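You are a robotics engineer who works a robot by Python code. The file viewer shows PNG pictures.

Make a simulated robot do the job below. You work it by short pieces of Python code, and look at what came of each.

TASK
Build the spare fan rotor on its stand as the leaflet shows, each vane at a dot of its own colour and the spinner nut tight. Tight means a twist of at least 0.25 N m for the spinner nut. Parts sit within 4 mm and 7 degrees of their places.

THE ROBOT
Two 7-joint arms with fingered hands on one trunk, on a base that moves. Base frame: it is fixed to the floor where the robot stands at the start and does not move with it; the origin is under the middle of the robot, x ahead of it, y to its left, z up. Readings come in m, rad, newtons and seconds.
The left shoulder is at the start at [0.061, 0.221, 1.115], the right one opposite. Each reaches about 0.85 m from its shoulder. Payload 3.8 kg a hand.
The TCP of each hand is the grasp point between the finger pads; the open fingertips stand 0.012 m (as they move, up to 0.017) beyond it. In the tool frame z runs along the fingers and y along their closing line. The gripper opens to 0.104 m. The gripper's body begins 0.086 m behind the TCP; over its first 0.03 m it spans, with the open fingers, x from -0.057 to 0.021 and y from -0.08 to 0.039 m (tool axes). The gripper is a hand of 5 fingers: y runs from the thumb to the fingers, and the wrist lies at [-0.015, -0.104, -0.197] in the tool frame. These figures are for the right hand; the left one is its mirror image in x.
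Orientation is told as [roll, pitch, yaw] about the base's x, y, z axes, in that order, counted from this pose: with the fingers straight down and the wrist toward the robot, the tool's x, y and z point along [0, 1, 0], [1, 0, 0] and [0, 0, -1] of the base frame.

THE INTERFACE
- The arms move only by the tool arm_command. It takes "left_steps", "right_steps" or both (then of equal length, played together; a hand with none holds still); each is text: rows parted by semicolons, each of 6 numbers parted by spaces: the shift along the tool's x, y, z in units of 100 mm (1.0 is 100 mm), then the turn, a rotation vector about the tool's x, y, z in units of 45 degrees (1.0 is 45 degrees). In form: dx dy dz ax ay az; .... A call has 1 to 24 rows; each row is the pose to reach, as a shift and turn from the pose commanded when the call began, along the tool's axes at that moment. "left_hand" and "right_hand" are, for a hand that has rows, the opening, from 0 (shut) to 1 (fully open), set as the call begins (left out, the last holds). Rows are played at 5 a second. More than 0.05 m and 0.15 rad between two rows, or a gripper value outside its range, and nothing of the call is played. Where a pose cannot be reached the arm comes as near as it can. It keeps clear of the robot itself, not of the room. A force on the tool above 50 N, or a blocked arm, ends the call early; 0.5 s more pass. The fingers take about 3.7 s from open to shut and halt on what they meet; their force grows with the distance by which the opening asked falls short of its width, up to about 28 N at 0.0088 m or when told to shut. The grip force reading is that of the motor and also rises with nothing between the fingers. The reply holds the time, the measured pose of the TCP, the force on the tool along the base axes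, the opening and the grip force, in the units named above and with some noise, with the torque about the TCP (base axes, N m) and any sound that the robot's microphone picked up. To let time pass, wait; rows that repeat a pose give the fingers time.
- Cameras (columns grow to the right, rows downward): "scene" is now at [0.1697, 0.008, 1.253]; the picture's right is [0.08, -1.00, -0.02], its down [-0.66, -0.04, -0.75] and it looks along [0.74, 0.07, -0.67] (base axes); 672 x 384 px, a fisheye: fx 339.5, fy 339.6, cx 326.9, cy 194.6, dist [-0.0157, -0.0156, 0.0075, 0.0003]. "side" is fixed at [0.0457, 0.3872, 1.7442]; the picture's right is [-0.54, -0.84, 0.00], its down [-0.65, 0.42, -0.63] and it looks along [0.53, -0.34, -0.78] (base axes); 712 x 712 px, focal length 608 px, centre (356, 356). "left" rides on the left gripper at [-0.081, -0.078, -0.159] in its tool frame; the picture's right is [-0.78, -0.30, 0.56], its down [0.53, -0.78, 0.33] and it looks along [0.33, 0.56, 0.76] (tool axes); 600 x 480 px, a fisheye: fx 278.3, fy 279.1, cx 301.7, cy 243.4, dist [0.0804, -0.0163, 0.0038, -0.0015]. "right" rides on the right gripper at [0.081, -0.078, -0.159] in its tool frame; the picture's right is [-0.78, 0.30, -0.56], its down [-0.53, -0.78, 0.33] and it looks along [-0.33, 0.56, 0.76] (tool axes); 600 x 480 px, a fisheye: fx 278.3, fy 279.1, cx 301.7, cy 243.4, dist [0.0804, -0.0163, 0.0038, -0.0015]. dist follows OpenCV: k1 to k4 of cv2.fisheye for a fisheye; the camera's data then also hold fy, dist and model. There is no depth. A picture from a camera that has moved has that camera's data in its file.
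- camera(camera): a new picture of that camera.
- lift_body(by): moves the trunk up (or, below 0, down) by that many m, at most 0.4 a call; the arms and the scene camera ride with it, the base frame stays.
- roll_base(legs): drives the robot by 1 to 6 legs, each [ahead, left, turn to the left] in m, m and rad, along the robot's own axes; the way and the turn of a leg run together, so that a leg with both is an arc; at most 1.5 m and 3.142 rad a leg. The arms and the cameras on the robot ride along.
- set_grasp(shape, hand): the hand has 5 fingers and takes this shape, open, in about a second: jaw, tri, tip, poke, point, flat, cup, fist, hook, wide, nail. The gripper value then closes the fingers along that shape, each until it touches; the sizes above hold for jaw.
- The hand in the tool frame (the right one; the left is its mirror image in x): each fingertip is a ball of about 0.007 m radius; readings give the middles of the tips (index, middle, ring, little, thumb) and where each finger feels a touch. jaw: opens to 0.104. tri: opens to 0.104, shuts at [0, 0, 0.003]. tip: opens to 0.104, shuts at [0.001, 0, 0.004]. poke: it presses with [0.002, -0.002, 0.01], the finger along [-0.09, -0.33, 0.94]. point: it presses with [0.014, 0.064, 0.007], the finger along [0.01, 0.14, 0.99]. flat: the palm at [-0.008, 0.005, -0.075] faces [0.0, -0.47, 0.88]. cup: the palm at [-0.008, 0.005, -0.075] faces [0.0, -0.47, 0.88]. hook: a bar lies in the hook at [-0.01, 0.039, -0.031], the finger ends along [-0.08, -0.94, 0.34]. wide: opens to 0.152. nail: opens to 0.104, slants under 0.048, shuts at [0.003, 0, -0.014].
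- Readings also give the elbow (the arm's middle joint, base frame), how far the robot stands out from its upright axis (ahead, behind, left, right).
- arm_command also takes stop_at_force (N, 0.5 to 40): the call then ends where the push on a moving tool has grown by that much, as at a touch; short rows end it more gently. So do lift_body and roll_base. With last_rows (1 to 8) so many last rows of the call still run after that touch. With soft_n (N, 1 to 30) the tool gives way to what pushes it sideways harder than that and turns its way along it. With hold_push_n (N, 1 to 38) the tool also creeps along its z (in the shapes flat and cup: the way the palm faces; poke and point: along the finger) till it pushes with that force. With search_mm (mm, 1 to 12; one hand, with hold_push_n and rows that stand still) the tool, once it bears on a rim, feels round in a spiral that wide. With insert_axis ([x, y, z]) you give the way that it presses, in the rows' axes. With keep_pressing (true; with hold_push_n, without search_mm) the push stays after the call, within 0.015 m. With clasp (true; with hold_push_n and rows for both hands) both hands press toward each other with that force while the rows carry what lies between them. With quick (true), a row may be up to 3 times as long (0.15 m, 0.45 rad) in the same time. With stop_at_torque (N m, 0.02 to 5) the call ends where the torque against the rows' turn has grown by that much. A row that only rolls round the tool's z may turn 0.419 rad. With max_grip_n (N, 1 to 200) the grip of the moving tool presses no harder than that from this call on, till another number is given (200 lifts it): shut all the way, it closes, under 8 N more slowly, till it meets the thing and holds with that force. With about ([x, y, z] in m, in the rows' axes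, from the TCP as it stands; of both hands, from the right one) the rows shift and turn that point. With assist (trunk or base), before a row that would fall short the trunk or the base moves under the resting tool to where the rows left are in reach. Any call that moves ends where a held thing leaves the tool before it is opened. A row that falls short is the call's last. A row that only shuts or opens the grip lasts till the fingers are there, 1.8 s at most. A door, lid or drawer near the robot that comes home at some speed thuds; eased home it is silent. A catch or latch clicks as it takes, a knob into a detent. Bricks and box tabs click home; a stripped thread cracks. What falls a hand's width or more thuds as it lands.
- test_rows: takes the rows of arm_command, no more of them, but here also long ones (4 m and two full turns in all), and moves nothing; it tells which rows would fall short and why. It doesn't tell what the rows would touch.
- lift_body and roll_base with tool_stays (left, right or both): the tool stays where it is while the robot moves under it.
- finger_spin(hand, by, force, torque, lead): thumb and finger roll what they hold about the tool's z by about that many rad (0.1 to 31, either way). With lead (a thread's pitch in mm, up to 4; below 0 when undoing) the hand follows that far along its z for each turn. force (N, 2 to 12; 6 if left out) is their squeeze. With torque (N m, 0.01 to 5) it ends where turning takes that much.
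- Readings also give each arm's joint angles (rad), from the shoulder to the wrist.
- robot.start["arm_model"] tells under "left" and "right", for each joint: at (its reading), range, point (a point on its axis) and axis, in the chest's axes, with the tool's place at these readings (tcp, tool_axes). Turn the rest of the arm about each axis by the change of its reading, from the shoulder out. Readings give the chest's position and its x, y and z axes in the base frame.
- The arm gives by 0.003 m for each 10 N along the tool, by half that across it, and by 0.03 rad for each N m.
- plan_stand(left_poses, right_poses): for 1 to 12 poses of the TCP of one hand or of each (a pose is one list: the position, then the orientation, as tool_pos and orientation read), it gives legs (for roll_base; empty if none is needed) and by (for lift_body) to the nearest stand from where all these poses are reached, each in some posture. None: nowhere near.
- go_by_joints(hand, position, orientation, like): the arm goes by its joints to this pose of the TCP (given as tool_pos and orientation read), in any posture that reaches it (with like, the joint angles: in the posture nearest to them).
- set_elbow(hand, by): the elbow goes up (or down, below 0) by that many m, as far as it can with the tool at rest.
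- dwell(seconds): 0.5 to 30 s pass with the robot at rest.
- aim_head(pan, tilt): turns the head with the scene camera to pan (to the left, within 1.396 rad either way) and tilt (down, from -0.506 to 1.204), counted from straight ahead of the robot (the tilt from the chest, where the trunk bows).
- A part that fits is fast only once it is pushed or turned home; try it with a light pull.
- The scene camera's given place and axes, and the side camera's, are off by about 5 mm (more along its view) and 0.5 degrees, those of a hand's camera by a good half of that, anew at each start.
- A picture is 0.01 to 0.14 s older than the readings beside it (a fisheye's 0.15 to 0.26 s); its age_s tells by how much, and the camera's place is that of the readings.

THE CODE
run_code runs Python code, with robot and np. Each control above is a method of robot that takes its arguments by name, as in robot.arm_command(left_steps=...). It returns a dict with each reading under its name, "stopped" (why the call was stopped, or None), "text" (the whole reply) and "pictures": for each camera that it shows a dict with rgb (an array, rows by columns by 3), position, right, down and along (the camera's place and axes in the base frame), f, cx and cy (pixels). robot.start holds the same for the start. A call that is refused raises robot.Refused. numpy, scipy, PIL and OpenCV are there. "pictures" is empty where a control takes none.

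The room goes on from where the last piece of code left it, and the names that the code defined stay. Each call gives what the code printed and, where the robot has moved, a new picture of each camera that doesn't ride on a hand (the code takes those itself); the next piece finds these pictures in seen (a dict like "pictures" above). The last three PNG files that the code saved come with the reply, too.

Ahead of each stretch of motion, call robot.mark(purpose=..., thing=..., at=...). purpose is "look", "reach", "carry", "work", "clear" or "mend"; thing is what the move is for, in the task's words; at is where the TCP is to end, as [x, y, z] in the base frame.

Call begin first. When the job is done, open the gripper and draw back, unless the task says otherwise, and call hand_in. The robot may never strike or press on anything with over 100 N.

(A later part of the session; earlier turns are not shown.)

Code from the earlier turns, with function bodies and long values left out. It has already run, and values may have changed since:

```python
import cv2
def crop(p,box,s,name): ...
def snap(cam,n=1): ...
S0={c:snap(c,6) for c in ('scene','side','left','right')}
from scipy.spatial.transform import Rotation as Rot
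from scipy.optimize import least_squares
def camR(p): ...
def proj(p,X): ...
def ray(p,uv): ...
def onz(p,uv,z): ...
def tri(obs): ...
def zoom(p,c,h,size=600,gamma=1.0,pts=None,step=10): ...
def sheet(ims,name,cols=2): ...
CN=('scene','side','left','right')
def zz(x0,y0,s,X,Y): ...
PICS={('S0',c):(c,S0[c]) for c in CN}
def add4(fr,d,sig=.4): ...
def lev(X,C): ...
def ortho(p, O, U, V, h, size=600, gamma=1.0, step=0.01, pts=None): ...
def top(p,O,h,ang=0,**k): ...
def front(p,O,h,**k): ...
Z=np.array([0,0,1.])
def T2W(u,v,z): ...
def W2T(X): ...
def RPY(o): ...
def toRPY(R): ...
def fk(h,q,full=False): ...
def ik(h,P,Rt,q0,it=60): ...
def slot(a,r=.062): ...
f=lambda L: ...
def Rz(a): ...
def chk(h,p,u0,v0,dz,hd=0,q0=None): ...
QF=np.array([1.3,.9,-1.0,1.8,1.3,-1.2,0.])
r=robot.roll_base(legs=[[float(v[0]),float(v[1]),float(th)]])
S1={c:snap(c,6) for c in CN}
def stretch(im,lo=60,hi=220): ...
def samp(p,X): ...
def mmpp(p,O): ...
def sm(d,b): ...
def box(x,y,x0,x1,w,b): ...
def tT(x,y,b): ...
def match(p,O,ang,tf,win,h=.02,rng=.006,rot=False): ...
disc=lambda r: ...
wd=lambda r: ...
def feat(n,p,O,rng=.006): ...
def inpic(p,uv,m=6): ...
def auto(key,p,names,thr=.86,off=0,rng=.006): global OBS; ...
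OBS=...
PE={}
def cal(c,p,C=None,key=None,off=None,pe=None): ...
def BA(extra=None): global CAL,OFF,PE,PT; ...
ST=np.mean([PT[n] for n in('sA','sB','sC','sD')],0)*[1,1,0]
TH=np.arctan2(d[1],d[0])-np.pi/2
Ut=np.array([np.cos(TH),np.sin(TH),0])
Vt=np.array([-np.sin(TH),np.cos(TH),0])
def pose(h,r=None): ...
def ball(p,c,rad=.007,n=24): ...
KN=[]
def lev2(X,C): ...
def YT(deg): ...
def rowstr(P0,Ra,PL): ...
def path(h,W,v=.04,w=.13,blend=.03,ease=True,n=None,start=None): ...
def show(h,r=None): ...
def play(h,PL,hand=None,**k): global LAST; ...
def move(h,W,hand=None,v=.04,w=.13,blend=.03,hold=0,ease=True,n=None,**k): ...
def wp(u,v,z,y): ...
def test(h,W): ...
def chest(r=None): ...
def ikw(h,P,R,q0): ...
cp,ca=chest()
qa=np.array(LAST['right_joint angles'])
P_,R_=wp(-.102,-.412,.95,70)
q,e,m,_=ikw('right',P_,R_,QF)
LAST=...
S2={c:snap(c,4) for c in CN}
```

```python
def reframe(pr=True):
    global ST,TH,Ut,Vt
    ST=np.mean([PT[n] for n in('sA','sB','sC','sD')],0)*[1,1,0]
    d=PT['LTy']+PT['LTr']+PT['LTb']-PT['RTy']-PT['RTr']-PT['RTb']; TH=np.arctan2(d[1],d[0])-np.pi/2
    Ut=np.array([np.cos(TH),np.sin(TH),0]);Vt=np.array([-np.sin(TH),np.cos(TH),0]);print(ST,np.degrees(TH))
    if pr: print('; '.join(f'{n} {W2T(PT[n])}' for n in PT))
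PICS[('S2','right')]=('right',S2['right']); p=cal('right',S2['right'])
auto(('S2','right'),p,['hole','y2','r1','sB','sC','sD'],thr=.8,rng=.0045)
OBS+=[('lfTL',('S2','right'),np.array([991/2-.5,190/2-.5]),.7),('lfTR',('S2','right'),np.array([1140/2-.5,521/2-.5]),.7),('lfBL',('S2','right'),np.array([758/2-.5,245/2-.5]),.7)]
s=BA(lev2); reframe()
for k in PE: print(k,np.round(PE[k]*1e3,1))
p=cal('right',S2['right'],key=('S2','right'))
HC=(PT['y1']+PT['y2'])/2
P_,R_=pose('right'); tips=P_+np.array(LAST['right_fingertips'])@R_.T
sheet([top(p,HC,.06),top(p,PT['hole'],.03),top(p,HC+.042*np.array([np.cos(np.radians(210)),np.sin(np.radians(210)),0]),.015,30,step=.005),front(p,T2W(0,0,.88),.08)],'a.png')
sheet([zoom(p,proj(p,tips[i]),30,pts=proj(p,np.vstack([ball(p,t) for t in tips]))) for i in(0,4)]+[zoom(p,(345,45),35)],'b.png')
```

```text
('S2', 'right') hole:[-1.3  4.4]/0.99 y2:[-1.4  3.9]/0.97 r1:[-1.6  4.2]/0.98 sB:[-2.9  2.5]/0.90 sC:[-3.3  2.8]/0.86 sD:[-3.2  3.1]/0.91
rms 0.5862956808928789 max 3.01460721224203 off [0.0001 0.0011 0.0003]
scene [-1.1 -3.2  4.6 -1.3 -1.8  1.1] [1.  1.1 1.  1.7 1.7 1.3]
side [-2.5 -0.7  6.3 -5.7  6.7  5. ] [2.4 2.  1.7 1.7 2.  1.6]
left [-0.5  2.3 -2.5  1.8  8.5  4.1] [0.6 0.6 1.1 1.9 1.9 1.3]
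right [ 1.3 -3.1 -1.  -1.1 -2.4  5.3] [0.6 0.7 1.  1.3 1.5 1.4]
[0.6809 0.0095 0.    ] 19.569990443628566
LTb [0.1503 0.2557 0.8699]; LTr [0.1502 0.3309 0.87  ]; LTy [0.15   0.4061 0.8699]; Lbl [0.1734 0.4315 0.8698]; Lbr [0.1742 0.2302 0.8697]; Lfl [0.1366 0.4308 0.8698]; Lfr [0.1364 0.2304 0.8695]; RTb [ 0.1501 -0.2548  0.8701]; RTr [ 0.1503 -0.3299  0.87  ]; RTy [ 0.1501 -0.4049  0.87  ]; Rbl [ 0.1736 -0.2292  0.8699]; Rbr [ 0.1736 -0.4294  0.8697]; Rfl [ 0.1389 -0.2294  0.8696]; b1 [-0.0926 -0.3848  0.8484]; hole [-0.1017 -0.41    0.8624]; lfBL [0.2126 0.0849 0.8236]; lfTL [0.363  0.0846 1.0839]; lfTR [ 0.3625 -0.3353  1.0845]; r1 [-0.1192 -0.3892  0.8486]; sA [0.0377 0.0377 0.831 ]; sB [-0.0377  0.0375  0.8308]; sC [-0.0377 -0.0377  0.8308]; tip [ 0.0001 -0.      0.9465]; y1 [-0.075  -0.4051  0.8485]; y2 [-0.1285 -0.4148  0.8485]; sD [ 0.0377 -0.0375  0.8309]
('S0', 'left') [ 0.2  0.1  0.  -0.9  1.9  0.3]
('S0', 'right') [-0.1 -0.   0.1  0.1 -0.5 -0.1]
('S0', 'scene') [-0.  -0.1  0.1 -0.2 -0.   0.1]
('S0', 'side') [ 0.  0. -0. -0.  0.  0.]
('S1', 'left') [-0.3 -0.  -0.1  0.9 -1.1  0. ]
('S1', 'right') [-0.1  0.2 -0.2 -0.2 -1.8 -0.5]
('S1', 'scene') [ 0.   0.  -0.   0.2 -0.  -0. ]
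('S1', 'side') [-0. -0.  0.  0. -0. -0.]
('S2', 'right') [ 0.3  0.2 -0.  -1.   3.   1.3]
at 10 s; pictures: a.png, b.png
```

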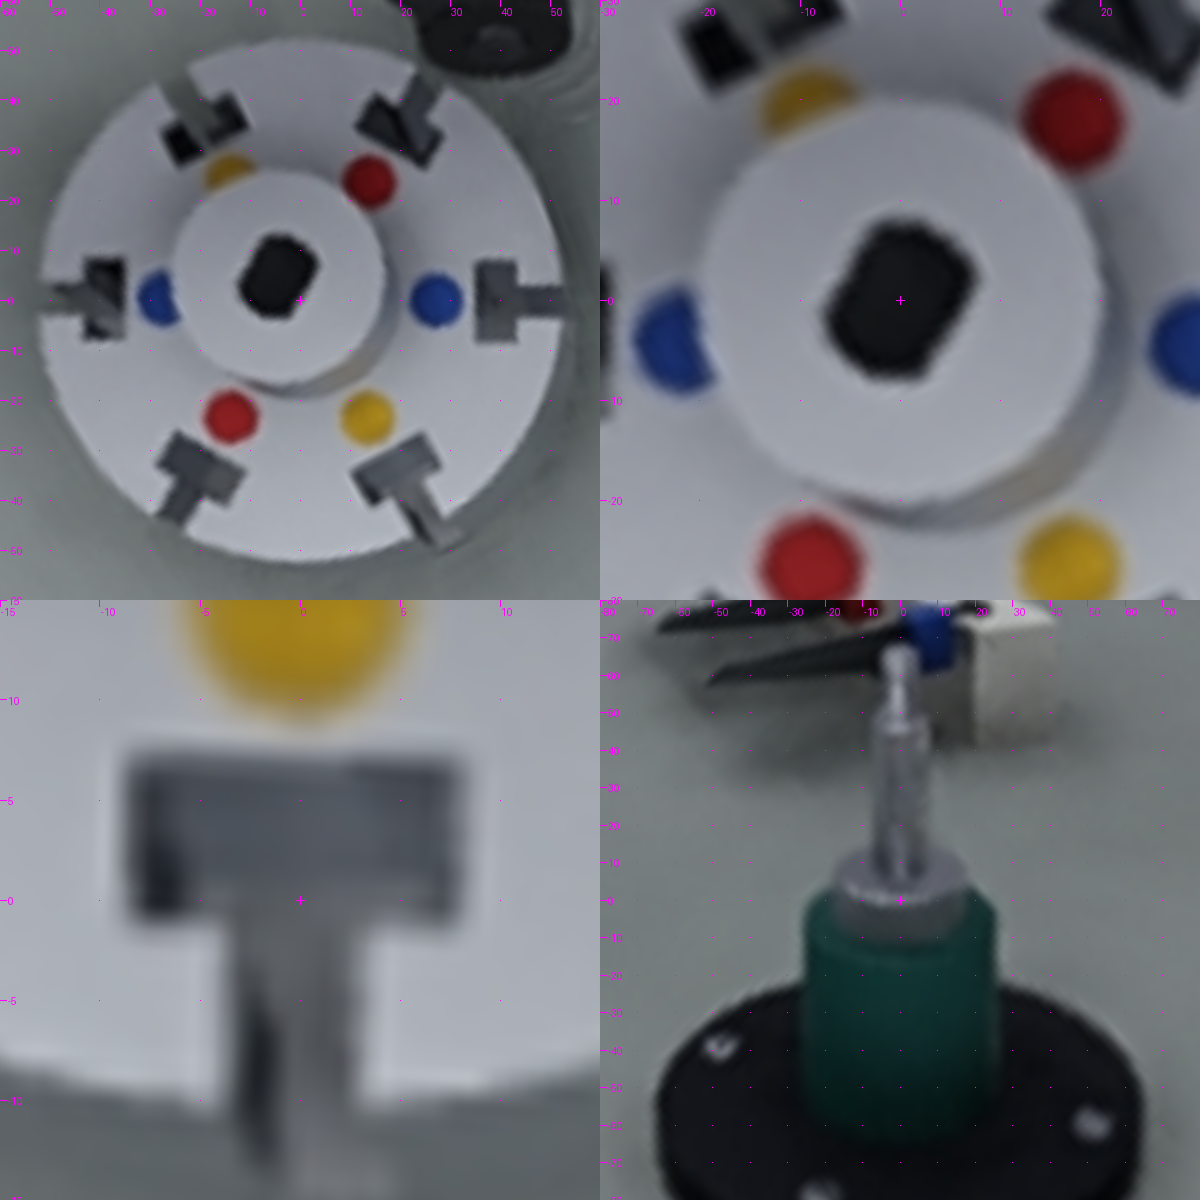

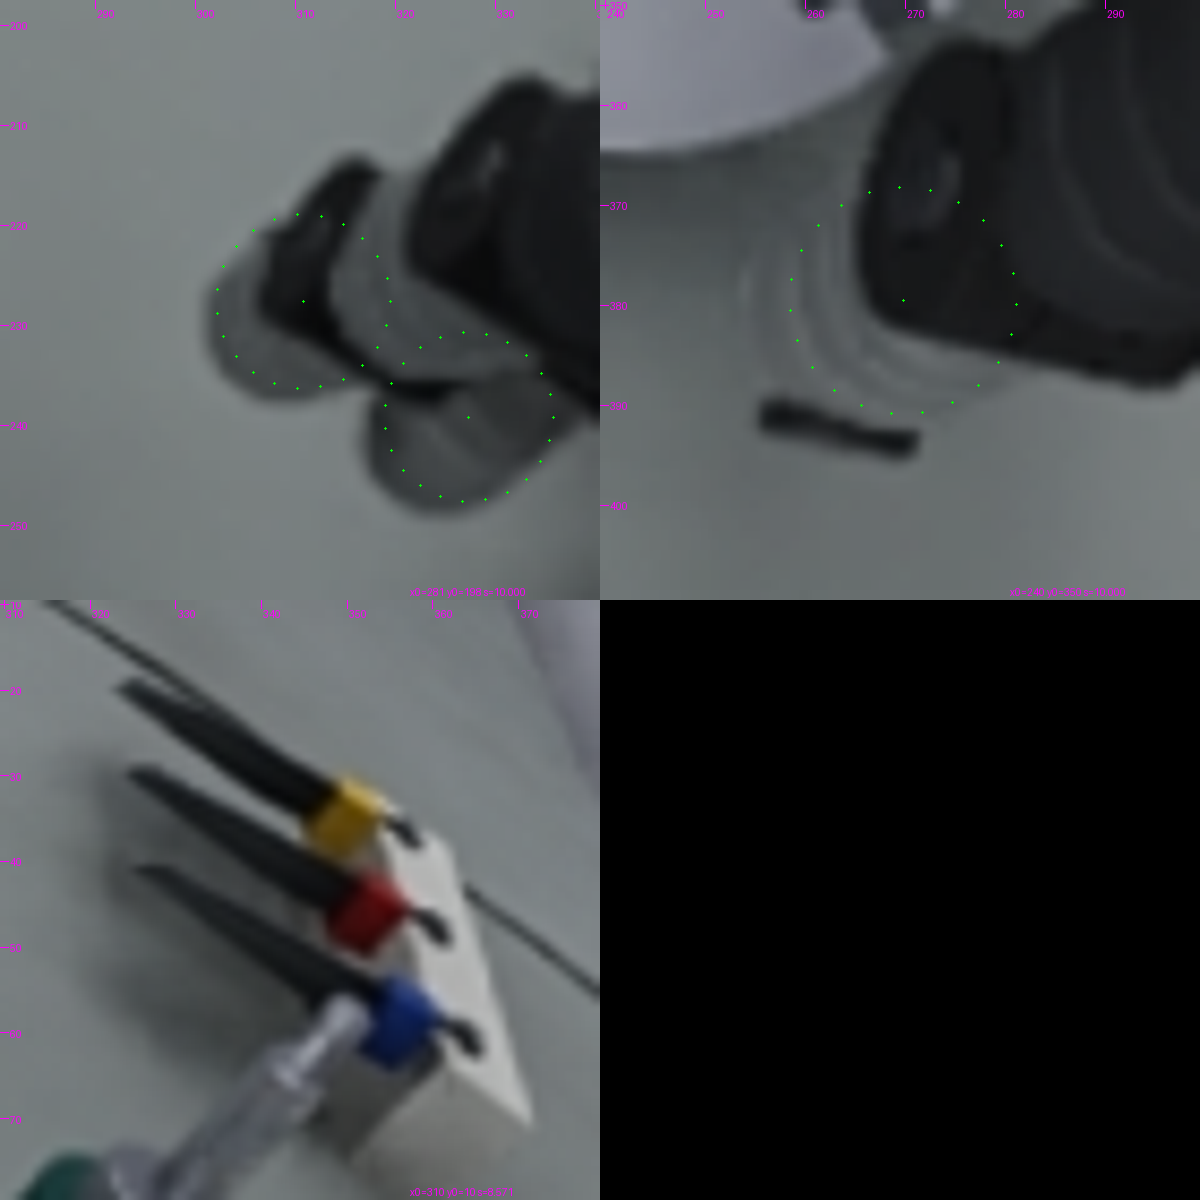

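```python
for rr,S in((robot.start,S0),(r,S1),(LAST,S2)):
    for h in('left','right'):
        P_,R_=pose(h,rr); q=cal(h,S[h]); print(h,(S[h]['position']-P_)@R_,Rot.from_matrix(R_.T@camR(S[h])).as_rotvec(),'cal',(q['position']-P_)@R_,(R_.T@camR(q)).T.ravel())
def thub(x,y,b,skip=()):
    o=0
    for k in range(6):
        if k in skip: continue
        a=np.radians(60*k); xx=x*np.cos(a)+y*np.sin(a); yy=-x*np.sin(a)+y*np.cos(a)
        o=o+box(xx,yy,.0348,.0432,.0168,b)+box(xx,yy,.0432,.06,.0066,b)
    return o
whub=lambda x,y:(np.hypot(x,y)>.033)&(np.hypot(x,y)<.049)
for nm,q in(('S2r',p),('S1r',cal('right',S1['right'],key=('S1','right'))),('S1s',cal('scene',S1['scene'],key=('S1','scene'))),('S2s',cal('scene',S2['scene']))):
    X,sc,a=match(q,HC,150,thub,whub,.052,.0015,True); print(nm,W2T(X),sc,a-np.degrees(TH))
print(S1['scene']['position'],S2['scene']['position'],S1['scene']['along'],S2['scene']['along'])
```

```text
left [-0.0808 -0.0776 -0.1592] [-0.6761 -0.6741 -2.5069] cal [-0.08   -0.0806 -0.1606] [-0.7766 -0.3019  0.5529  0.538  -0.7745  0.3328  0.3278  0.5559  0.7639]
right [ 0.0774 -0.0796 -0.1591] [-0.6735  0.6689  2.5087] cal [ 0.0784 -0.0773 -0.1615] [-0.7804  0.2931 -0.5523 -0.5289 -0.7806  0.3331 -0.3335  0.5521  0.7642]
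left [-0.0805 -0.0794 -0.1588] [-0.6729 -0.6711 -2.5083] cal [-0.0798 -0.0824 -0.1602] [-0.7777 -0.3034  0.5506  0.5373 -0.7754  0.3316  0.3264  0.5537  0.7661]
right [ 0.0797 -0.0807 -0.1582] [-0.6765  0.6727  2.507 ] cal [ 0.0807 -0.0785 -0.1607] [-0.7794  0.2915 -0.5546 -0.5297 -0.7793  0.3348 -0.3346  0.5547  0.7618]
left [-0.0809 -0.0785 -0.1608] [-0.6731 -0.6725 -2.5059] cal [-0.0801 -0.0815 -0.1622] [-0.7766 -0.3045  0.5515  0.5392 -0.774   0.332   0.3258  0.5552  0.7653]
right [ 0.0821 -0.0798 -0.1565] [-0.6739  0.6731  2.5076] cal [ 0.0831 -0.0775 -0.159 ] [-0.7803  0.292  -0.553  -0.5294 -0.7792  0.3356 -0.3329  0.5547  0.7626]
S2r [-0.1018 -0.4099  0.8485] 0.8782139164136088 129.92833345379898
S1r [-0.1017 -0.41    0.8485] 0.9771161670861528 130.1603014440565
S1s [-0.102  -0.4098  0.8485] 0.9378786510671603 130.20375366214137
S2s [-0.1023 -0.4099  0.8485] 0.9198531283865291 130.1389815003862
[ 0.4283 -0.0719  1.2529] [ 0.4271 -0.0716  1.2533] [ 0.674   0.3206 -0.6656] [ 0.6748  0.3205 -0.6648]
at 10 s; pictures: none, as the robot has not moved
```

```python
ML=[]; MX=np.diag([-1.,1,1])
def rawpose(h,r): return np.array(r[h+'_tool_pos']),RPY(r[h+'_orientation'])
def logmount(h,r,p):
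    P_,R_=rawpose(h,r); t=(p['position']-P_)@R_; Rm=R_.T@camR(p)
    if h=='left': t=MX@t; Rm=MX@Rm@MX
    ML.append(np.r_[t,Rot.from_matrix(Rm).as_rotvec()])
for rr,S in((robot.start,S0),(r,S1),(LAST,S2)):
    for h in('left','right'): logmount(h,rr,S[h])
def mount(h):
    m=np.mean(ML,0); nom=np.array([.081,-.078,-.159]); t=np.clip((m[:3]*len(ML)+nom*10)/(len(ML)+10),nom-.0005,nom+.0005); Rm=Rot.from_rotvec(m[3:]).as_matrix()
    return (MX@t,MX@Rm@MX) if h=='left' else (t,Rm)
def toolof(h,p):
    t,Rm=mount(h); R=camR(p)@Rm.T; return p['position']-R@t,R
def pose(h,r=None): return toolof(h,robot.camera(camera=h)['pictures'][h])
def show(h,r=None):
    r=r or LAST
    for hh in('left','right'): logmount(hh,r,robot.camera(camera=hh)['pictures'][hh])
    P,R=pose(h); o=np.degrees(toRPY(Rz(-TH)@R))
    print(f"[{h}] t={r['t']} stop={r['stopped']} T={W2T(P)} rpyT={np.round(o,2)} F={r[h+'_force']} M={r[h+'_ft_torque']} open={r[h+'_opening']} grip={r[h+'_finger_force']} q={r[h+'_joint angles']}")
    ex={k:v for k,v in r.items() if k not in robot.start}
    if ex: print('   ',ex)
KN2=[]
for (c,pp,Pw,uv,sg) in KN:
    P_,R_=rawpose(c,r); loc=(Pw-P_)@R_; P2,R2=toolof(c,pp); KN2.append((c,pp,P2+R2@loc,uv,sg))
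KN=KN2
OBS+=[('tip',('S2','right'),zz(310,10,8.571,349,1012),.5),('LTy',('S2','right'),zz(310,10,8.571,409,832),.5),('LTr',('S2','right'),zz(310,10,8.571,437,929),.5),('LTb',('S2','right'),zz(310,10,8.571,468,1039),.5),('Lbr',('S2','right'),zz(310,10,8.571,533,1128),.5)]
s=BA(lev2); reframe()
for k in PE: print(k,np.round(PE[k]*1e3,1))
ims=[]
for h in('left','right'):
    p=cal(h,S2[h]);P_,R_=pose(h); tips=P_+np.array(LAST[h+'_fingertips'])@R_.T
    ims+=[stretch(zoom(p,proj(p,tips[i]),30,pts=proj(p,np.vstack([ball(p,t) for t in tips]))),30,150) for i in(0,4)]
sheet(ims,'a.png')
```

```text
rms 0.5366804561433468 max 2.4434850007581774 off [0.0005 0.0003 0.0004]
scene [-0.4 -2.2  3.9 -1.2 -2.6  0.1] [1.  1.  0.9 1.7 1.6 1.3]
side [-1.3  0.3  5.7 -5.5  6.2  4.1] [2.4 2.  1.7 1.7 1.9 1.6]
left [ 0.1  3.  -3.1  1.2  8.6  3.1] [0.6 0.6 1.1 1.9 1.9 1.3]
right [ 1.1 -1.5 -1.4  0.3 -2.2  4.7] [0.6 0.6 1.  1.3 1.4 1.4]
[0.6803 0.0086 0.    ] 19.656139442232437
LTb [0.1504 0.2558 0.8695]; LTr [0.1503 0.331  0.8695]; LTy [0.1502 0.4063 0.8694]; Lbl [0.1736 0.4316 0.8694]; Lbr [0.1746 0.2302 0.869 ]; Lfl [0.1368 0.431  0.8693]; Lfr [0.1365 0.2305 0.869 ]; RTb [ 0.1502 -0.255   0.8697]; RTr [ 0.1504 -0.3303  0.8695]; RTy [ 0.1503 -0.4053  0.8695]; Rbl [ 0.1738 -0.2294  0.8695]; Rbr [ 0.1738 -0.4299  0.8693]; Rfl [ 0.1391 -0.2296  0.8691]; b1 [-0.0927 -0.385   0.848 ]; hole [-0.1018 -0.4103  0.862 ]; lfBL [0.2127 0.0849 0.8233]; lfTL [0.3634 0.0846 1.0835]; lfTR [ 0.3631 -0.3358  1.0841]; r1 [-0.1193 -0.3895  0.8482]; sA [0.0377 0.0377 0.8306]; sB [-0.0377  0.0375  0.8305]; sC [-0.0377 -0.0377  0.8304]; tip [ 0.0001 -0.      0.9459]; y1 [-0.0751 -0.4053  0.8481]; y2 [-0.1286 -0.4151  0.8481]; sD [ 0.0377 -0.0375  0.8306]
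('S0', 'left') [ 0.3  0.1  0.  -0.9  2.   0.4]
('S0', 'right') [-0.1 -0.1  0.2  0.  -0.5 -0.1]
('S0', 'scene') [-0.  -0.   0.  -0.3 -0.   0.2]
('S0', 'side') [ 0.  0. -0. -0.  0.  0.]
('S1', 'left') [-0.2 -0.  -0.1  1.  -1.  -0.2]
('S1', 'right') [-0.   0.1 -0.2  0.2 -1.4 -0.7]
('S1', 'scene') [ 0.   0.  -0.   0.3 -0.  -0.2]
('S1', 'side') [-0. -0.  0.  0. -0. -0.]
('S2', 'right') [ 0.2  0.2 -0.  -0.7  2.1  1.5]
at 10 s; pictures: a.png
```

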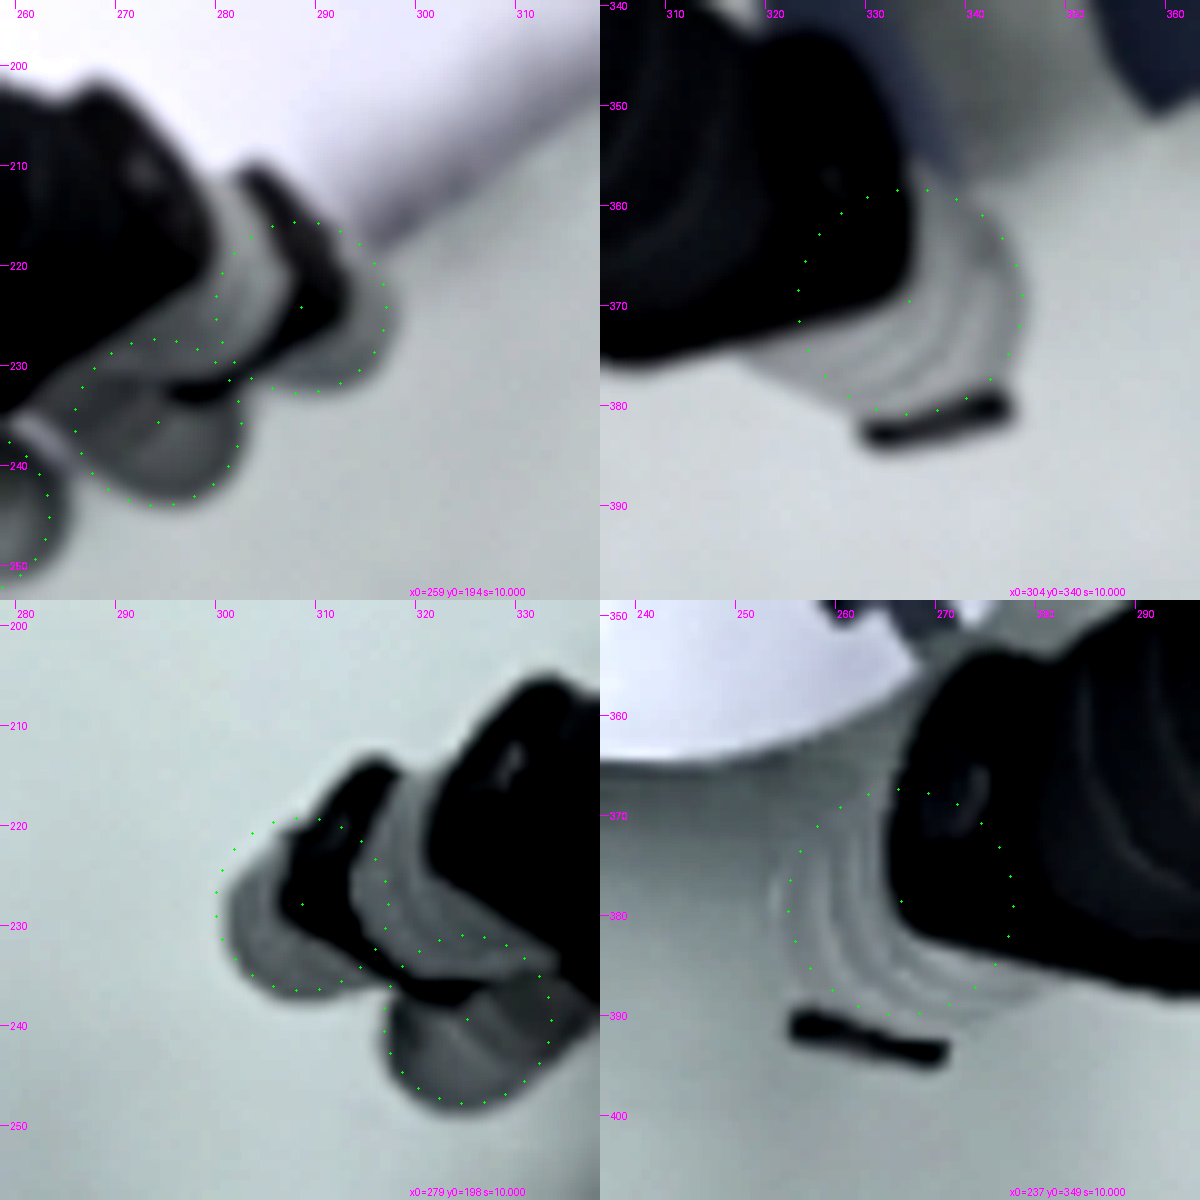

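```python
HC=(PT['y1']+PT['y2'])/2; Rg=YT(70)
G=HC*[1,1,0]-Rg@[-.0006,.0008,0]+Z*.868
move('right',[(G,Rg)],hand=.52,v=.02,n=8)
print(LAST['right_fingertips']); print(LAST['text'])
p=cal('right',snap('right',3))
X,sc,a=match(p,HC,150,thub,lambda x,y:whub(x,y)&(y>-.012)&(x>-.01),.052,.0015,True); print(W2T(X),sc,a-np.degrees(TH))
sheet([zoom(p,(290,300),150,step=50),top(p,HC,.06)],'a.png')
```

```text
[right] t=11.9 stop=None T=[-0.1025 -0.4122  0.8692] rpyT=[-0.1   0.08 70.11] F=[-0.7, -0.3, 0.0] M=[0.03, 0.0, 0.02] open=0.0536 grip=0.0 q=[1.396, 1.93, -1.452, 1.983, 2.255, -1.133, -1.393]
    {"right joints allow a turn about the tool's z of": [1.047, -2.269]}
[[0.0091, 0.0342, 0.0042], [-0.0091, 0.0343, 0.0044], [-0.0252, -0.0072, -0.0564], [-0.0368, -0.0083, -0.0617], [-0.0001, -0.0351, 0.0019]]
t: 11.9
left_tool_pos: [0.6313, 0.2474, 1.2001]
left_orientation: [0.0, 0.001, 0.346]
left_force: [0.0, -0.4, -0.3]
left_ft_torque: [0.01, -0.01, 0.02]
left_opening: 0.1037
left_finger_force: 0.1
left_shape: jaw
left_fingertips: [[-0.0059, 0.0586, 0.0025], [0.0109, 0.0591, 0.004], [0.029, 0.0599, -0.0003], [0.0434, 0.057, -0.0193], [-0.0005, -0.0589, 0.0021]]
left_joint angles: [1.808, 0.908, -0.721, 1.869, 1.319, -2.009, 0.756]
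left_elbow: [0.3632, 0.3643, 1.1501]
right_tool_pos: [0.7237, -0.4118, 0.8693]
right_orientation: [-0.002, 0.001, 1.566]
right_force: [-0.7, -0.3, 0.0]
right_ft_torque: [0.03, 0.0, 0.02]
right_opening: 0.0536
right_finger_force: 0.0
right_shape: tri
right_fingertips: [[0.0091, 0.0342, 0.0042], [-0.0091, 0.0343, 0.0044], [-0.0252, -0.0072, -0.0564], [-0.0368, -0.0083, -0.0617], [-0.0001, -0.0351, 0.0019]]
right_joint angles: [1.396, 1.93, -1.452, 1.983, 2.255, -1.133, -1.393]
right_elbow: [0.4358, -0.6154, 1.1454]
right joints allow a turn about the tool's z of: [1.047, -2.269]
trunk travel left (down, up): [-0.196, 0.26]
robot x, y, heading: [0.2713, -0.1378, 0.344]
stands out: [0.545, 0.345, 0.519, 0.574]
chest position: [0.2911, -0.1292, 1.1224]
chest axes: [[0.9261, 0.3332, -0.177], [-0.3386, 0.9409, 0.0001], [0.1666, 0.0599, 0.9842]]
head pan, tilt: [0.086, 0.55]
[-0.0929 -0.4013  0.8481] 0.563752884759334 139.8686420783375
at 12 s; pictures: scene, side, a.png
```

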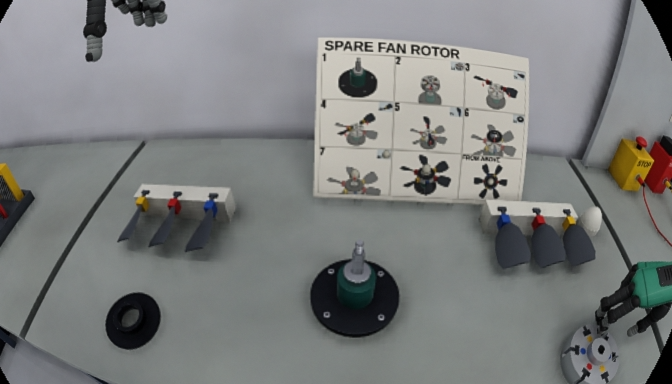

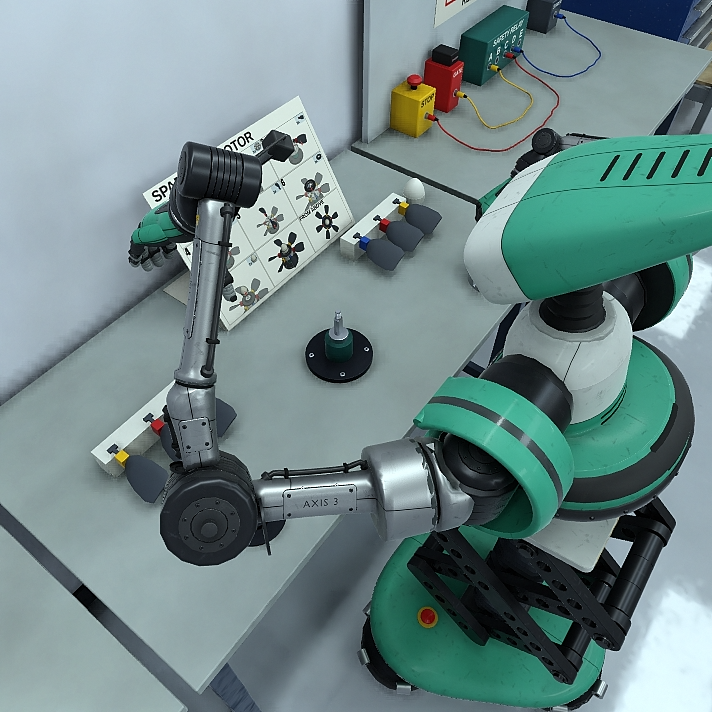

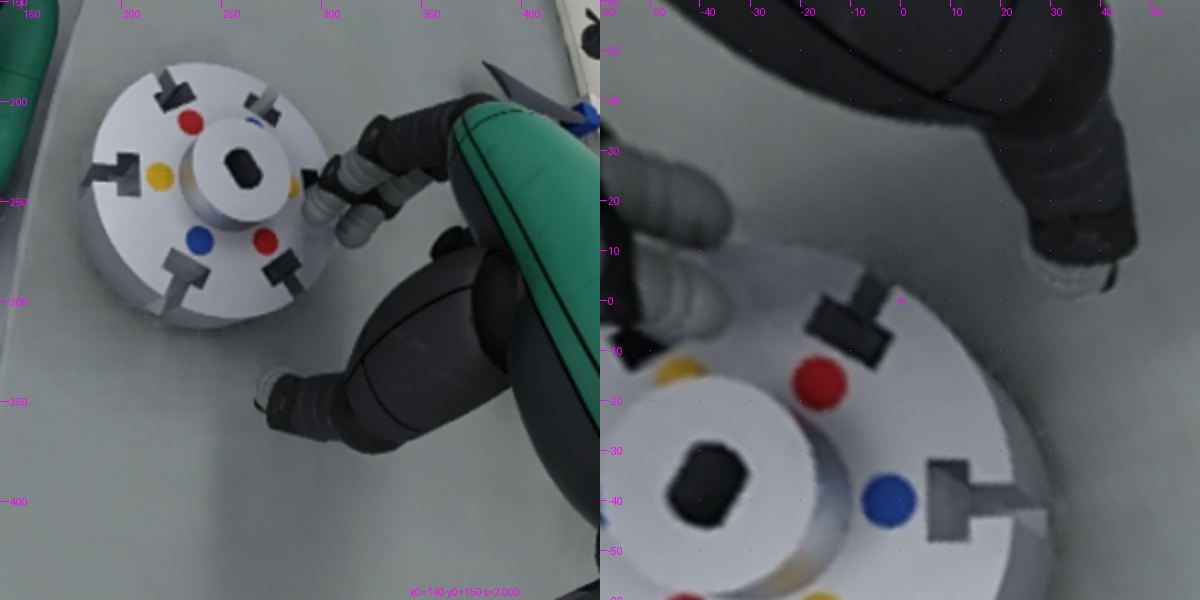

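```python
S3={c:snap(c,3) for c in CN}; C3={c:cal(c,S3[c]) for c in CN}
for c in('right','scene'):
    X,sc,a=match(C3[c],HC+[-.039,.03,0],148,thub,whub,.052,.003,True); print(c,W2T(X),sc,a-np.degrees(TH))
    if c=='right': HC2=X;HA=a
    print(W2T(feat('hole',C3[c],X+Z*.014,.003)[0]))
for n in('sA','sC','LTy','LTb','RTy','RTb'):
    X,sc=feat(n,C3['scene'],PT[n],.003); print(n,X-PT[n],sc)
sheet([top(C3['right'],HC2,.06,HA),top(C3['scene'],HC2,.06,HA)],'a.png')
test('right',[(HC2*[1,1,0]+Z*.88,Rg),(HC2*[1,1,0]+Z*.86,Rg),(HC2*[1,1,0]+Z*.93,Rg),wp(-.05,-.15,1.01,45),wp(0,0,1.0,32),wp(0,0,.92,32)])
```

```text
right [-0.1302 -0.3687  0.8481] 0.7599146268976084 130.95783832744115
[-0.13   -0.3688  0.8621]
scene [-0.1319 -0.3678  0.8481] 0.7639293517431818 130.9044628428234
[-0.1316 -0.3681  0.8621]
sA [-0.0008  0.0005  0.    ] 0.9584813014586138
sC [-0.0006  0.0002  0.    ] 0.947708191435911
LTy [-0.001   0.0008  0.    ] 0.9653444967686128
LTb [-0.0006  0.0008  0.    ] 0.9626466341976091
RTy [ 0.0002 -0.0001  0.    ] 0.9405921724403382
RTb [-0.      0.0001  0.    ] 0.9622414244960017
['every row is in reach']
at 12 s; pictures: scene, side, a.png
```

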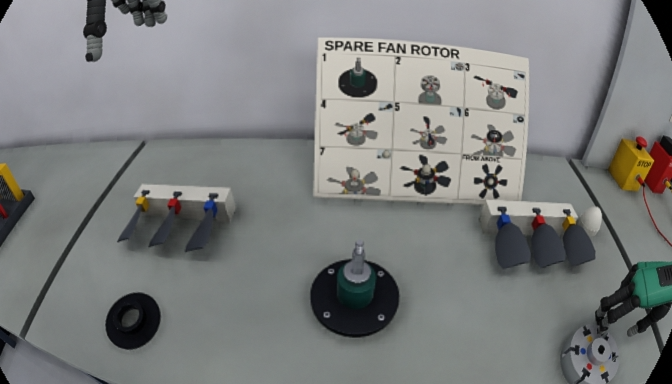

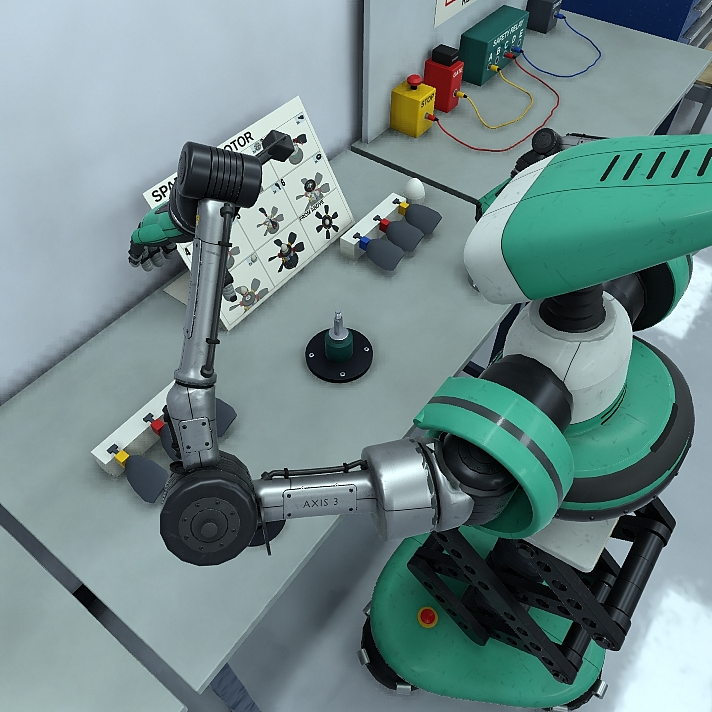

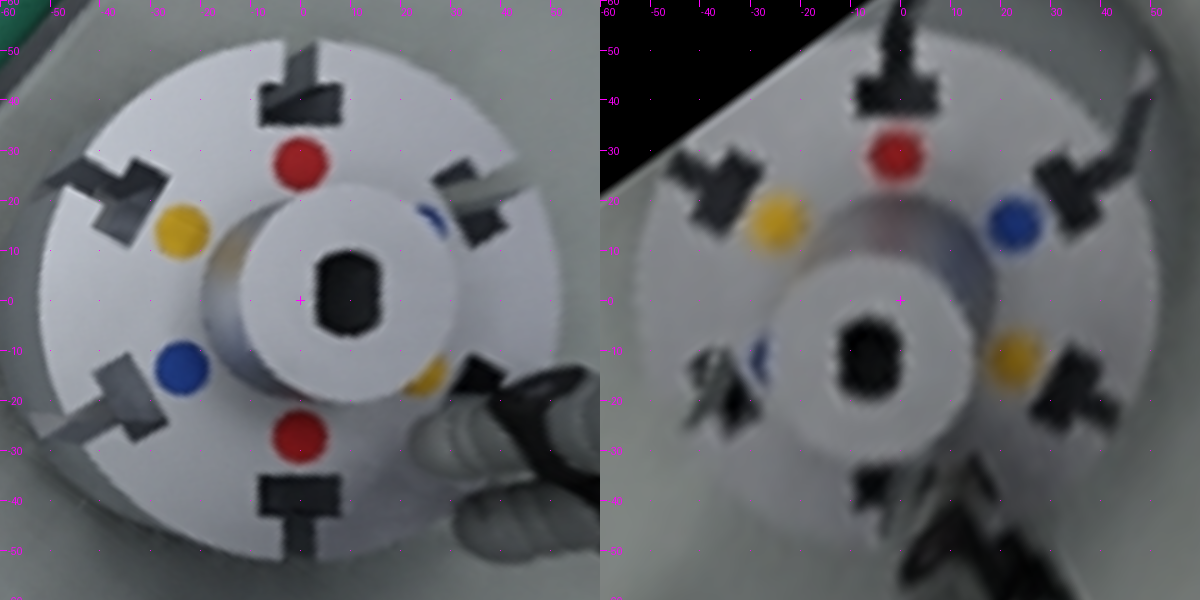

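```python
G=HC2*[1,1,0]-Rg@[0,.0004,0]+Z*.8608
robot.mark(purpose='reach',thing='hub',at=list(G))
P_,R_=pose('right')
move('right',[(P_+(G-P_)*[.15,.15,0]+Z*.013,Rg),(G+Z*.021,Rg),(G,Rg)],v=.014,blend=.008)
p=cal('right',snap('right',2))
X,sc=feat('hole',p,HC2+Z*.014,.003); P_,R_=pose('right'); print(W2T(X),sc,(X-P_)@R_)
sheet([zoom(p,(290,300),150,step=50),top(p,HC2,.06)],'a.png')
```

```text
[right] t=13.8 stop=None T=[-0.1302 -0.3677  0.8604] rpyT=[-0.17 -0.02 70.02] F=[0.1, -0.4, 1.5] M=[0.08, -0.04, 0.0] open=0.0535 grip=0.2 q=[1.372, 2.016, -1.475, 2.18, 2.218, -1.023, -1.328]
    {'right_touch': [[0.0119, 0.0361, 0.0121], [-0.011, 0.0323, 0.012], None, None, None], "right joints allow a turn about the tool's z of": [0.873, -2.618]}
[-0.1329 -0.3694  0.8621] 0.941539412480551 [ 0.0019 -0.0025 -0.0017]
at 14 s; pictures: scene, side, a.png
```

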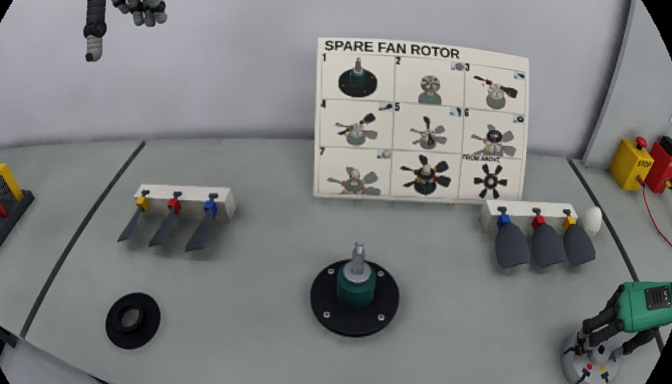

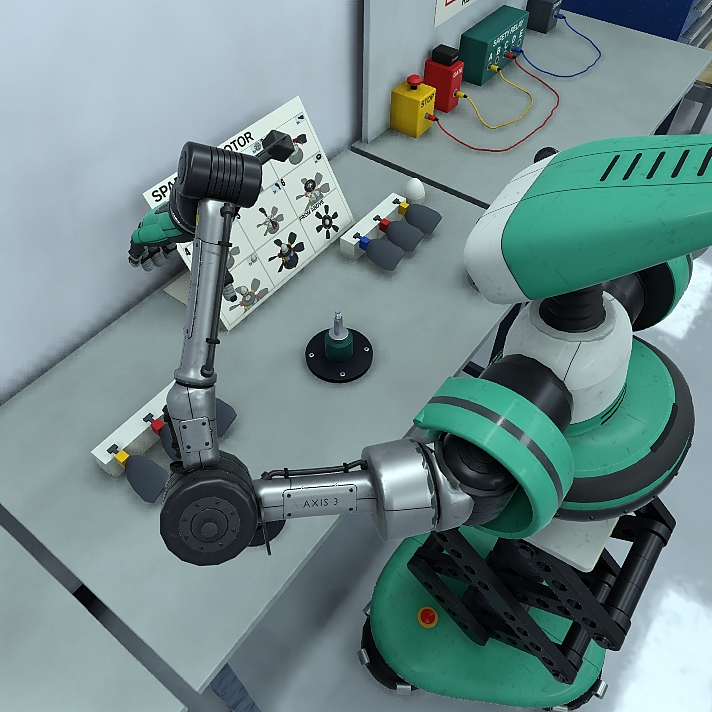

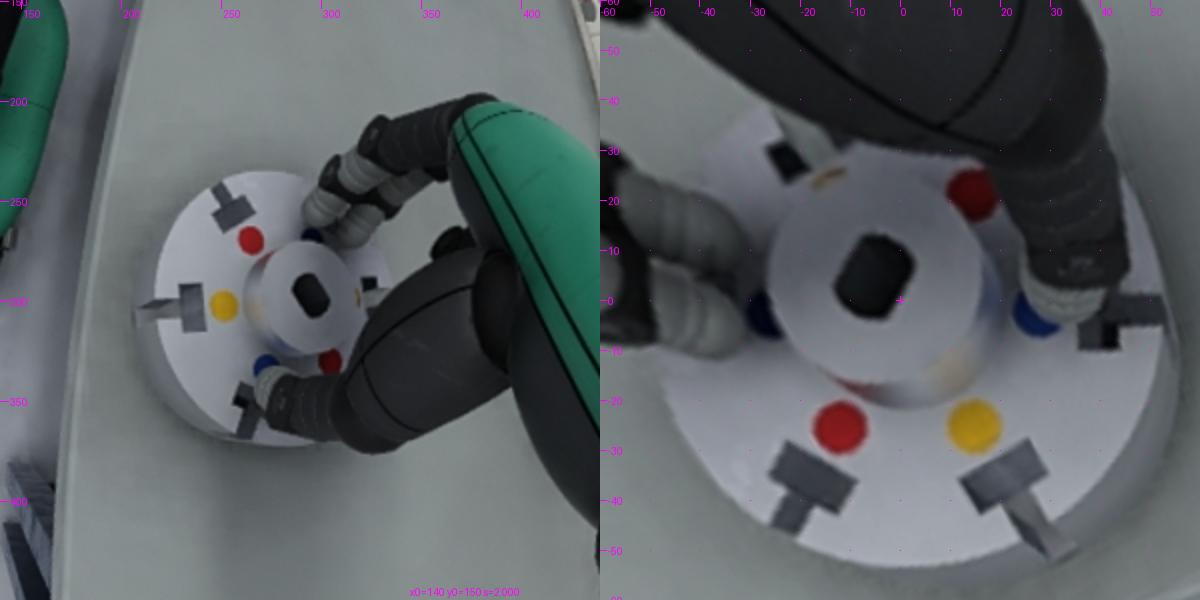

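```python
for i in range(3):
    q=robot.camera(camera='right')['pictures']['right']; p=cal('right',q)
    X,sc=feat('hole',p,HC2+Z*.014,.003); P_,R_=toolof('right',q); print(q['age_s'],W2T(P_),W2T(X),sc,(X-P_)@R_)
p=cal('scene',snap('scene',2)); X,sc=feat('r1',p,HC2+.0272*np.array([np.cos(np.radians(HA)),np.sin(np.radians(HA)),0]),.003); print(W2T(X),sc)
X,sc=feat('r1',C3['scene'],HC2+.0272*np.array([np.cos(np.radians(HA)),np.sin(np.radians(HA)),0]),.003); print(W2T(X),sc)
for n in('sA','sC','LTy','LTb','RTy','RTb'):
    X,sc=feat(n,p,PT[n],.003); print(n,X-PT[n],sc)
cp,ca=chest(); pp,RR=fk('right',LAST['right_joint angles']); print(W2T(cp+ca@pp),W2T(LAST['right_tool_pos']))
```

```text
0.235 [-0.1302 -0.3677  0.8604] [-0.1329 -0.3694  0.8621] 0.941688232074197 [ 0.0019 -0.0025 -0.0017]
0.235 [-0.1302 -0.3677  0.8604] [-0.1329 -0.3694  0.8621] 0.9412086752169488 [ 0.0019 -0.0025 -0.0017]
0.235 [-0.1302 -0.3677  0.8604] [-0.1329 -0.3694  0.8621] 0.9416123832318319 [ 0.0019 -0.0025 -0.0017]
[-0.1493 -0.3476  0.8481] 0.9517349784274909
[-0.1493 -0.3475  0.8481] 0.9531212857037988
sA [-0.0008  0.0005  0.    ] 0.959562565913213
sC [-0.0007  0.0003  0.    ] 0.943804407846062
LTy [-0.0011  0.001   0.    ] 0.9645249157387604
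LTb [-0.0006  0.0008  0.    ] 0.9612262066541355
RTy [ 0.0002 -0.0001  0.    ] 0.9410330090703811
RTb [0.     0.0001 0.    ] 0.963871456366703
[-0.1272 -0.3675  0.8629] [-0.1287 -0.3672  0.8621]
at 14 s; pictures: none, as the robot has not moved
```

```python
print([S[ 'left']['position'] for S in(S1,S2,S3)],snap('left')['position'])
LAST=robot.dwell(seconds=.5); show('right')
q=snap('right',2); p=cal('right',q)
X,sc=feat('hole',p,HC2+Z*.014,.003); P_,R_=toolof('right',q); print(q['age_s'],W2T(P_),W2T(X),sc,(X-P_)@R_)
print(snap('left')['position'])
```

```text
[array([0.5858, 0.1446, 1.3602]), array([0.5853, 0.1449, 1.3611]), array([0.5853, 0.1449, 1.3611])] [0.5851 0.1448 1.3612]
[right] t=14.3 stop=None T=[-0.1296 -0.3684  0.8622] rpyT=[ 0.25 -0.05 70.  ] F=[0.8, -0.8, 4.6] M=[0.12, 0.02, 0.02] open=0.0536 grip=0.0 q=[1.37, 2.011, -1.475, 2.175, 2.22, -1.028, -1.323]
    {'left_mean force': [0.07, -0.11, -0.04], 'right_mean force': [0.31, -0.5, 2.24], 'right_touch': [[0.012, 0.0368, 0.0119], [-0.0115, 0.0335, 0.0123], None, None, None]}
0.247 [-0.1296 -0.3684  0.8622] [-0.1283 -0.3684  0.8621] 0.9376336764873245 [-0.0012  0.0005  0.0001]
[0.5849 0.145  1.3611]
at 14 s; pictures: scene, side
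```

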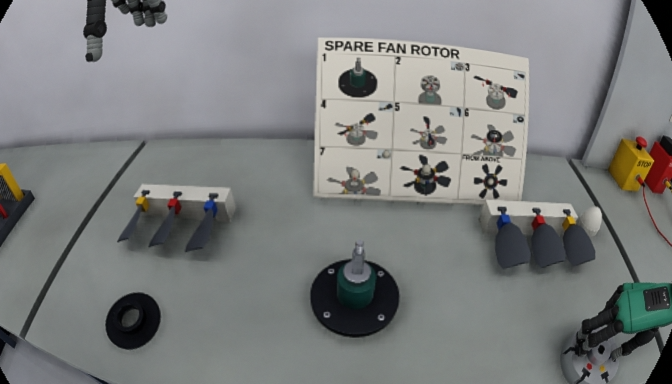

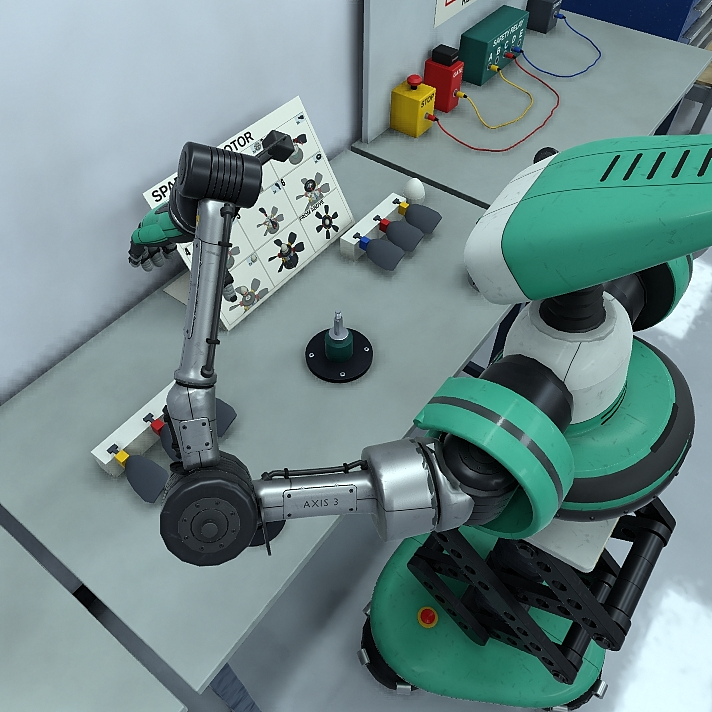

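```python
from scipy.ndimage import map_coordinates, gaussian_filter1d
def seg(a,b,n,pol=0,m=.18):
    a=np.array(a,float);b=np.array(b,float);t=np.linspace(m,1-m,n)[:,None]; d=(b-a)/np.linalg.norm(b-a)
    return np.c_[a+(b-a)*t,np.tile(d,(n,1)),np.full(n,pol)]
def circ(rad,z,n,pol=0,c=(0,0),a0=0,a1=360):
    t=np.radians(np.linspace(a0,a1,n,endpoint=False)); return np.c_[c[0]+rad*np.cos(t),c[1]+rad*np.sin(t),0*t+z,-np.sin(t),np.cos(t),0*t,0*t+pol]
def rotm(M,deg):
    R=Rz(np.radians(deg)); return np.c_[M[:,:3]@R.T,M[:,3:6]@R.T,M[:,6]]
# pol=+1: dark on the left of the tangent as seen from above
sl=np.r_[seg([.0348,.0084,0],[.0348,-.0084,0],6,1),seg([.0348,-.0084,0],[.0432,-.0084,0],3,1),seg([.0432,-.0084,0],[.0432,-.0033,0],2,1,.35),seg([.0432,-.0033,0],[.052,-.0033,0],3,1),seg([.052,.0033,0],[.0432,.0033,0],3,1),seg([.0432,.0033,0],[.0432,.0084,0],2,1,.35),seg([.0432,.0084,0],[.0348,.0084,0],3,1)]
def hubmodel(skip=(),hole=True):
    M=[rotm(sl,60*k) for k in range(6) if k not in skip]+[rotm(circ(.0053,.0001,12,0,(.0272,0)),60*k) for k in range(6)]+[circ(.0522,0,7,-1,a0=60*k+12,a1=60*k+54) for k in range(6)]
    if hole: M+=[seg([.005,.0064,.014],[-.005,.0064,.014],4,1),seg([-.005,-.0064,.014],[.005,-.0064,.014],4,1),circ(.0084,.014,5,1,a0=-32,a1=48),circ(.0084,.014,5,1,a0=148,a1=228)]
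    return np.vstack(M)
HM=hubmodel()
def edgefit(ps,M,P,R,free=(0,1,2,3,4,5),srch=(4,3,2,2),thr=5,prior=None,masks=None):
    P=np.array(P,float);R=np.array(R,float);free=list(free);P00=P.copy();R00=R.copy()
    for L in srch:
        D=[]
        for j,p in enumerate(ps):
            Mj=M[j] if isinstance(M,list) else M
            X=P+Mj[:,:3]@R.T; uv=proj(p,X); tg=proj(p,X+1e-4*Mj[:,3:6]@R.T)-uv; tg/=np.linalg.norm(tg,axis=1)[:,None]; nr=np.c_[-tg[:,1],tg[:,0]]
            s=np.arange(-L-1,L+1.01,.25); G=0
            for o in(-.7,0,.7):
                w=(uv[:,None]+o*tg[:,None]+s[None,:,None]*nr[:,None]).astype(np.float32); G=G+cv2.remap(p['rgb'].astype(np.float32),w[...,0],w[...,1],cv2.INTER_CUBIC)/3
            G=gaussian_filter1d(G,2,axis=1,order=1)*4; g=np.where(Mj[:,6:7]==0,np.linalg.norm(G,axis=2)/1.732,G.mean(2)*Mj[:,6:7])
            k=np.argmax(g[:,3:-3],1)+3; i=np.arange(len(k)); a,b,c=g[i,k-1],g[i,k],g[i,k+1]
            ok=(b>thr)&(b>a)&(b>c)&(uv>3).all(1)&(uv<np.array(p['rgb'].shape[1::-1])-3).all(1)
            if masks and masks[j] is not None: ok&=masks[j](X,uv)
            off=s[k]+.125*(a-c)/(a-2*b+c-1e-9); D.append((p,Mj[ok,:3],(uv+off[:,None]*nr)[ok],nr[ok]))
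        def up(x):
            d=np.zeros(6);d[free]=x; return P+d[:3],cv2.Rodrigues(d[3:])[0]@R
        def f(x):
            P2,R2=up(x); r=[((proj(p,P2+m@R2.T)-e)*n).sum(1) for p,m,e,n in D]
            if prior is not None: r.append(np.r_[P2-P00,cv2.Rodrigues(R2@R00.T)[0].ravel()]/prior*.3)
            return np.concatenate(r)
        so=least_squares(f,np.zeros(len(free)),x_scale=.001,loss='cauchy',f_scale=max(.35,(L-2)*.6)); P,R=up(so.x)
    sd=np.sqrt(np.diag(np.linalg.pinv(so.jac.T@so.jac)))*.3
    return P,R,dict(n=[len(d[1]) for d in D],med=round(float(np.median(abs(so.fun))),2),sd=np.round(sd*1e3,2))
def desc(P,R): return f"T={W2T(P)} rpyT={np.round(np.degrees(Rot.from_matrix(Rz(-TH)@R).as_euler('xyz')),2)}"
def over(p,M,P,R,h=70,size=600,**k):
    uv=proj(p,P+M[:,:3]@R.T); return zoom(p,(uv.min(0)+uv.max(0))/2,h,size,pts=uv,**k)
ims=[]
for nm,pp,H0 in(('S2',cal('right',S2['right']),HC),('S3',C3['right'],HC2),('now',p,HC2+[.001,0,0])):
    Ph,Rh,i=edgefit([pp],HM,H0,Rz(np.radians(HA))); print(nm,desc(Ph,Rh),i); ims.append(over(pp,HM,Ph,Rh))
    Ph,Rh,i=edgefit([pp],HM,H0,Rz(np.radians(HA)),(0,1,2,5)); print(nm,desc(Ph,Rh),i)
ps=cal('scene',snap('scene',2))
for pp in(C3['scene'],ps):
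    Ph,Rh,i=edgefit([pp],HM,HC2,Rz(np.radians(HA)),(0,1,5),(2,2,2)); print('scene',desc(Ph,Rh),i)
ims.append(over(ps,HM,Ph,Rh,40)); sheet(ims,'a.png')
```

```text
S2 T=[-0.1028 -0.4102  0.8487] rpyT=[  0.29  -0.36 130.19] {'n': [259], 'med': 0.11, 'sd': array([0.09, 0.08, 0.27, 3.45, 3.58, 1.18])}
S2 T=[-0.1027 -0.4102  0.8484] rpyT=[  0.     0.   130.14] {'n': [259], 'med': 0.11, 'sd': array([0.07, 0.07, 0.21, 0.95])}
S3 T=[-0.1302 -0.369   0.8484] rpyT=[  0.24  -0.2  130.84] {'n': [242], 'med': 0.14, 'sd': array([0.04, 0.09, 0.16, 2.17, 2.31, 1.12])}
S3 T=[-0.1301 -0.3689  0.8482] rpyT=[  0.     0.   130.78] {'n': [244], 'med': 0.14, 'sd': array([0.04, 0.07, 0.13, 0.87])}
now T=[-0.1305 -0.369   0.8508] rpyT=[  0.62  -0.65 130.83] {'n': [188], 'med': 0.21, 'sd': array([0.08, 0.09, 0.19, 3.07, 3.15, 1.41])}
now T=[-0.1302 -0.3689  0.8506] rpyT=[  0.     0.   130.74] {'n': [190], 'med': 0.25, 'sd': array([0.07, 0.09, 0.19, 1.28])}
scene T=[-0.1318 -0.3679  0.8481] rpyT=[  0.     0.   130.79] {'n': [239], 'med': 0.17, 'sd': array([0.08, 0.08, 1.97])}
scene T=[-0.1319 -0.3677  0.8481] rpyT=[  0.     0.   130.91] {'n': [193], 'med': 0.3, 'sd': array([0.1 , 0.12, 2.99])}
at 14 s; pictures: a.png
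```

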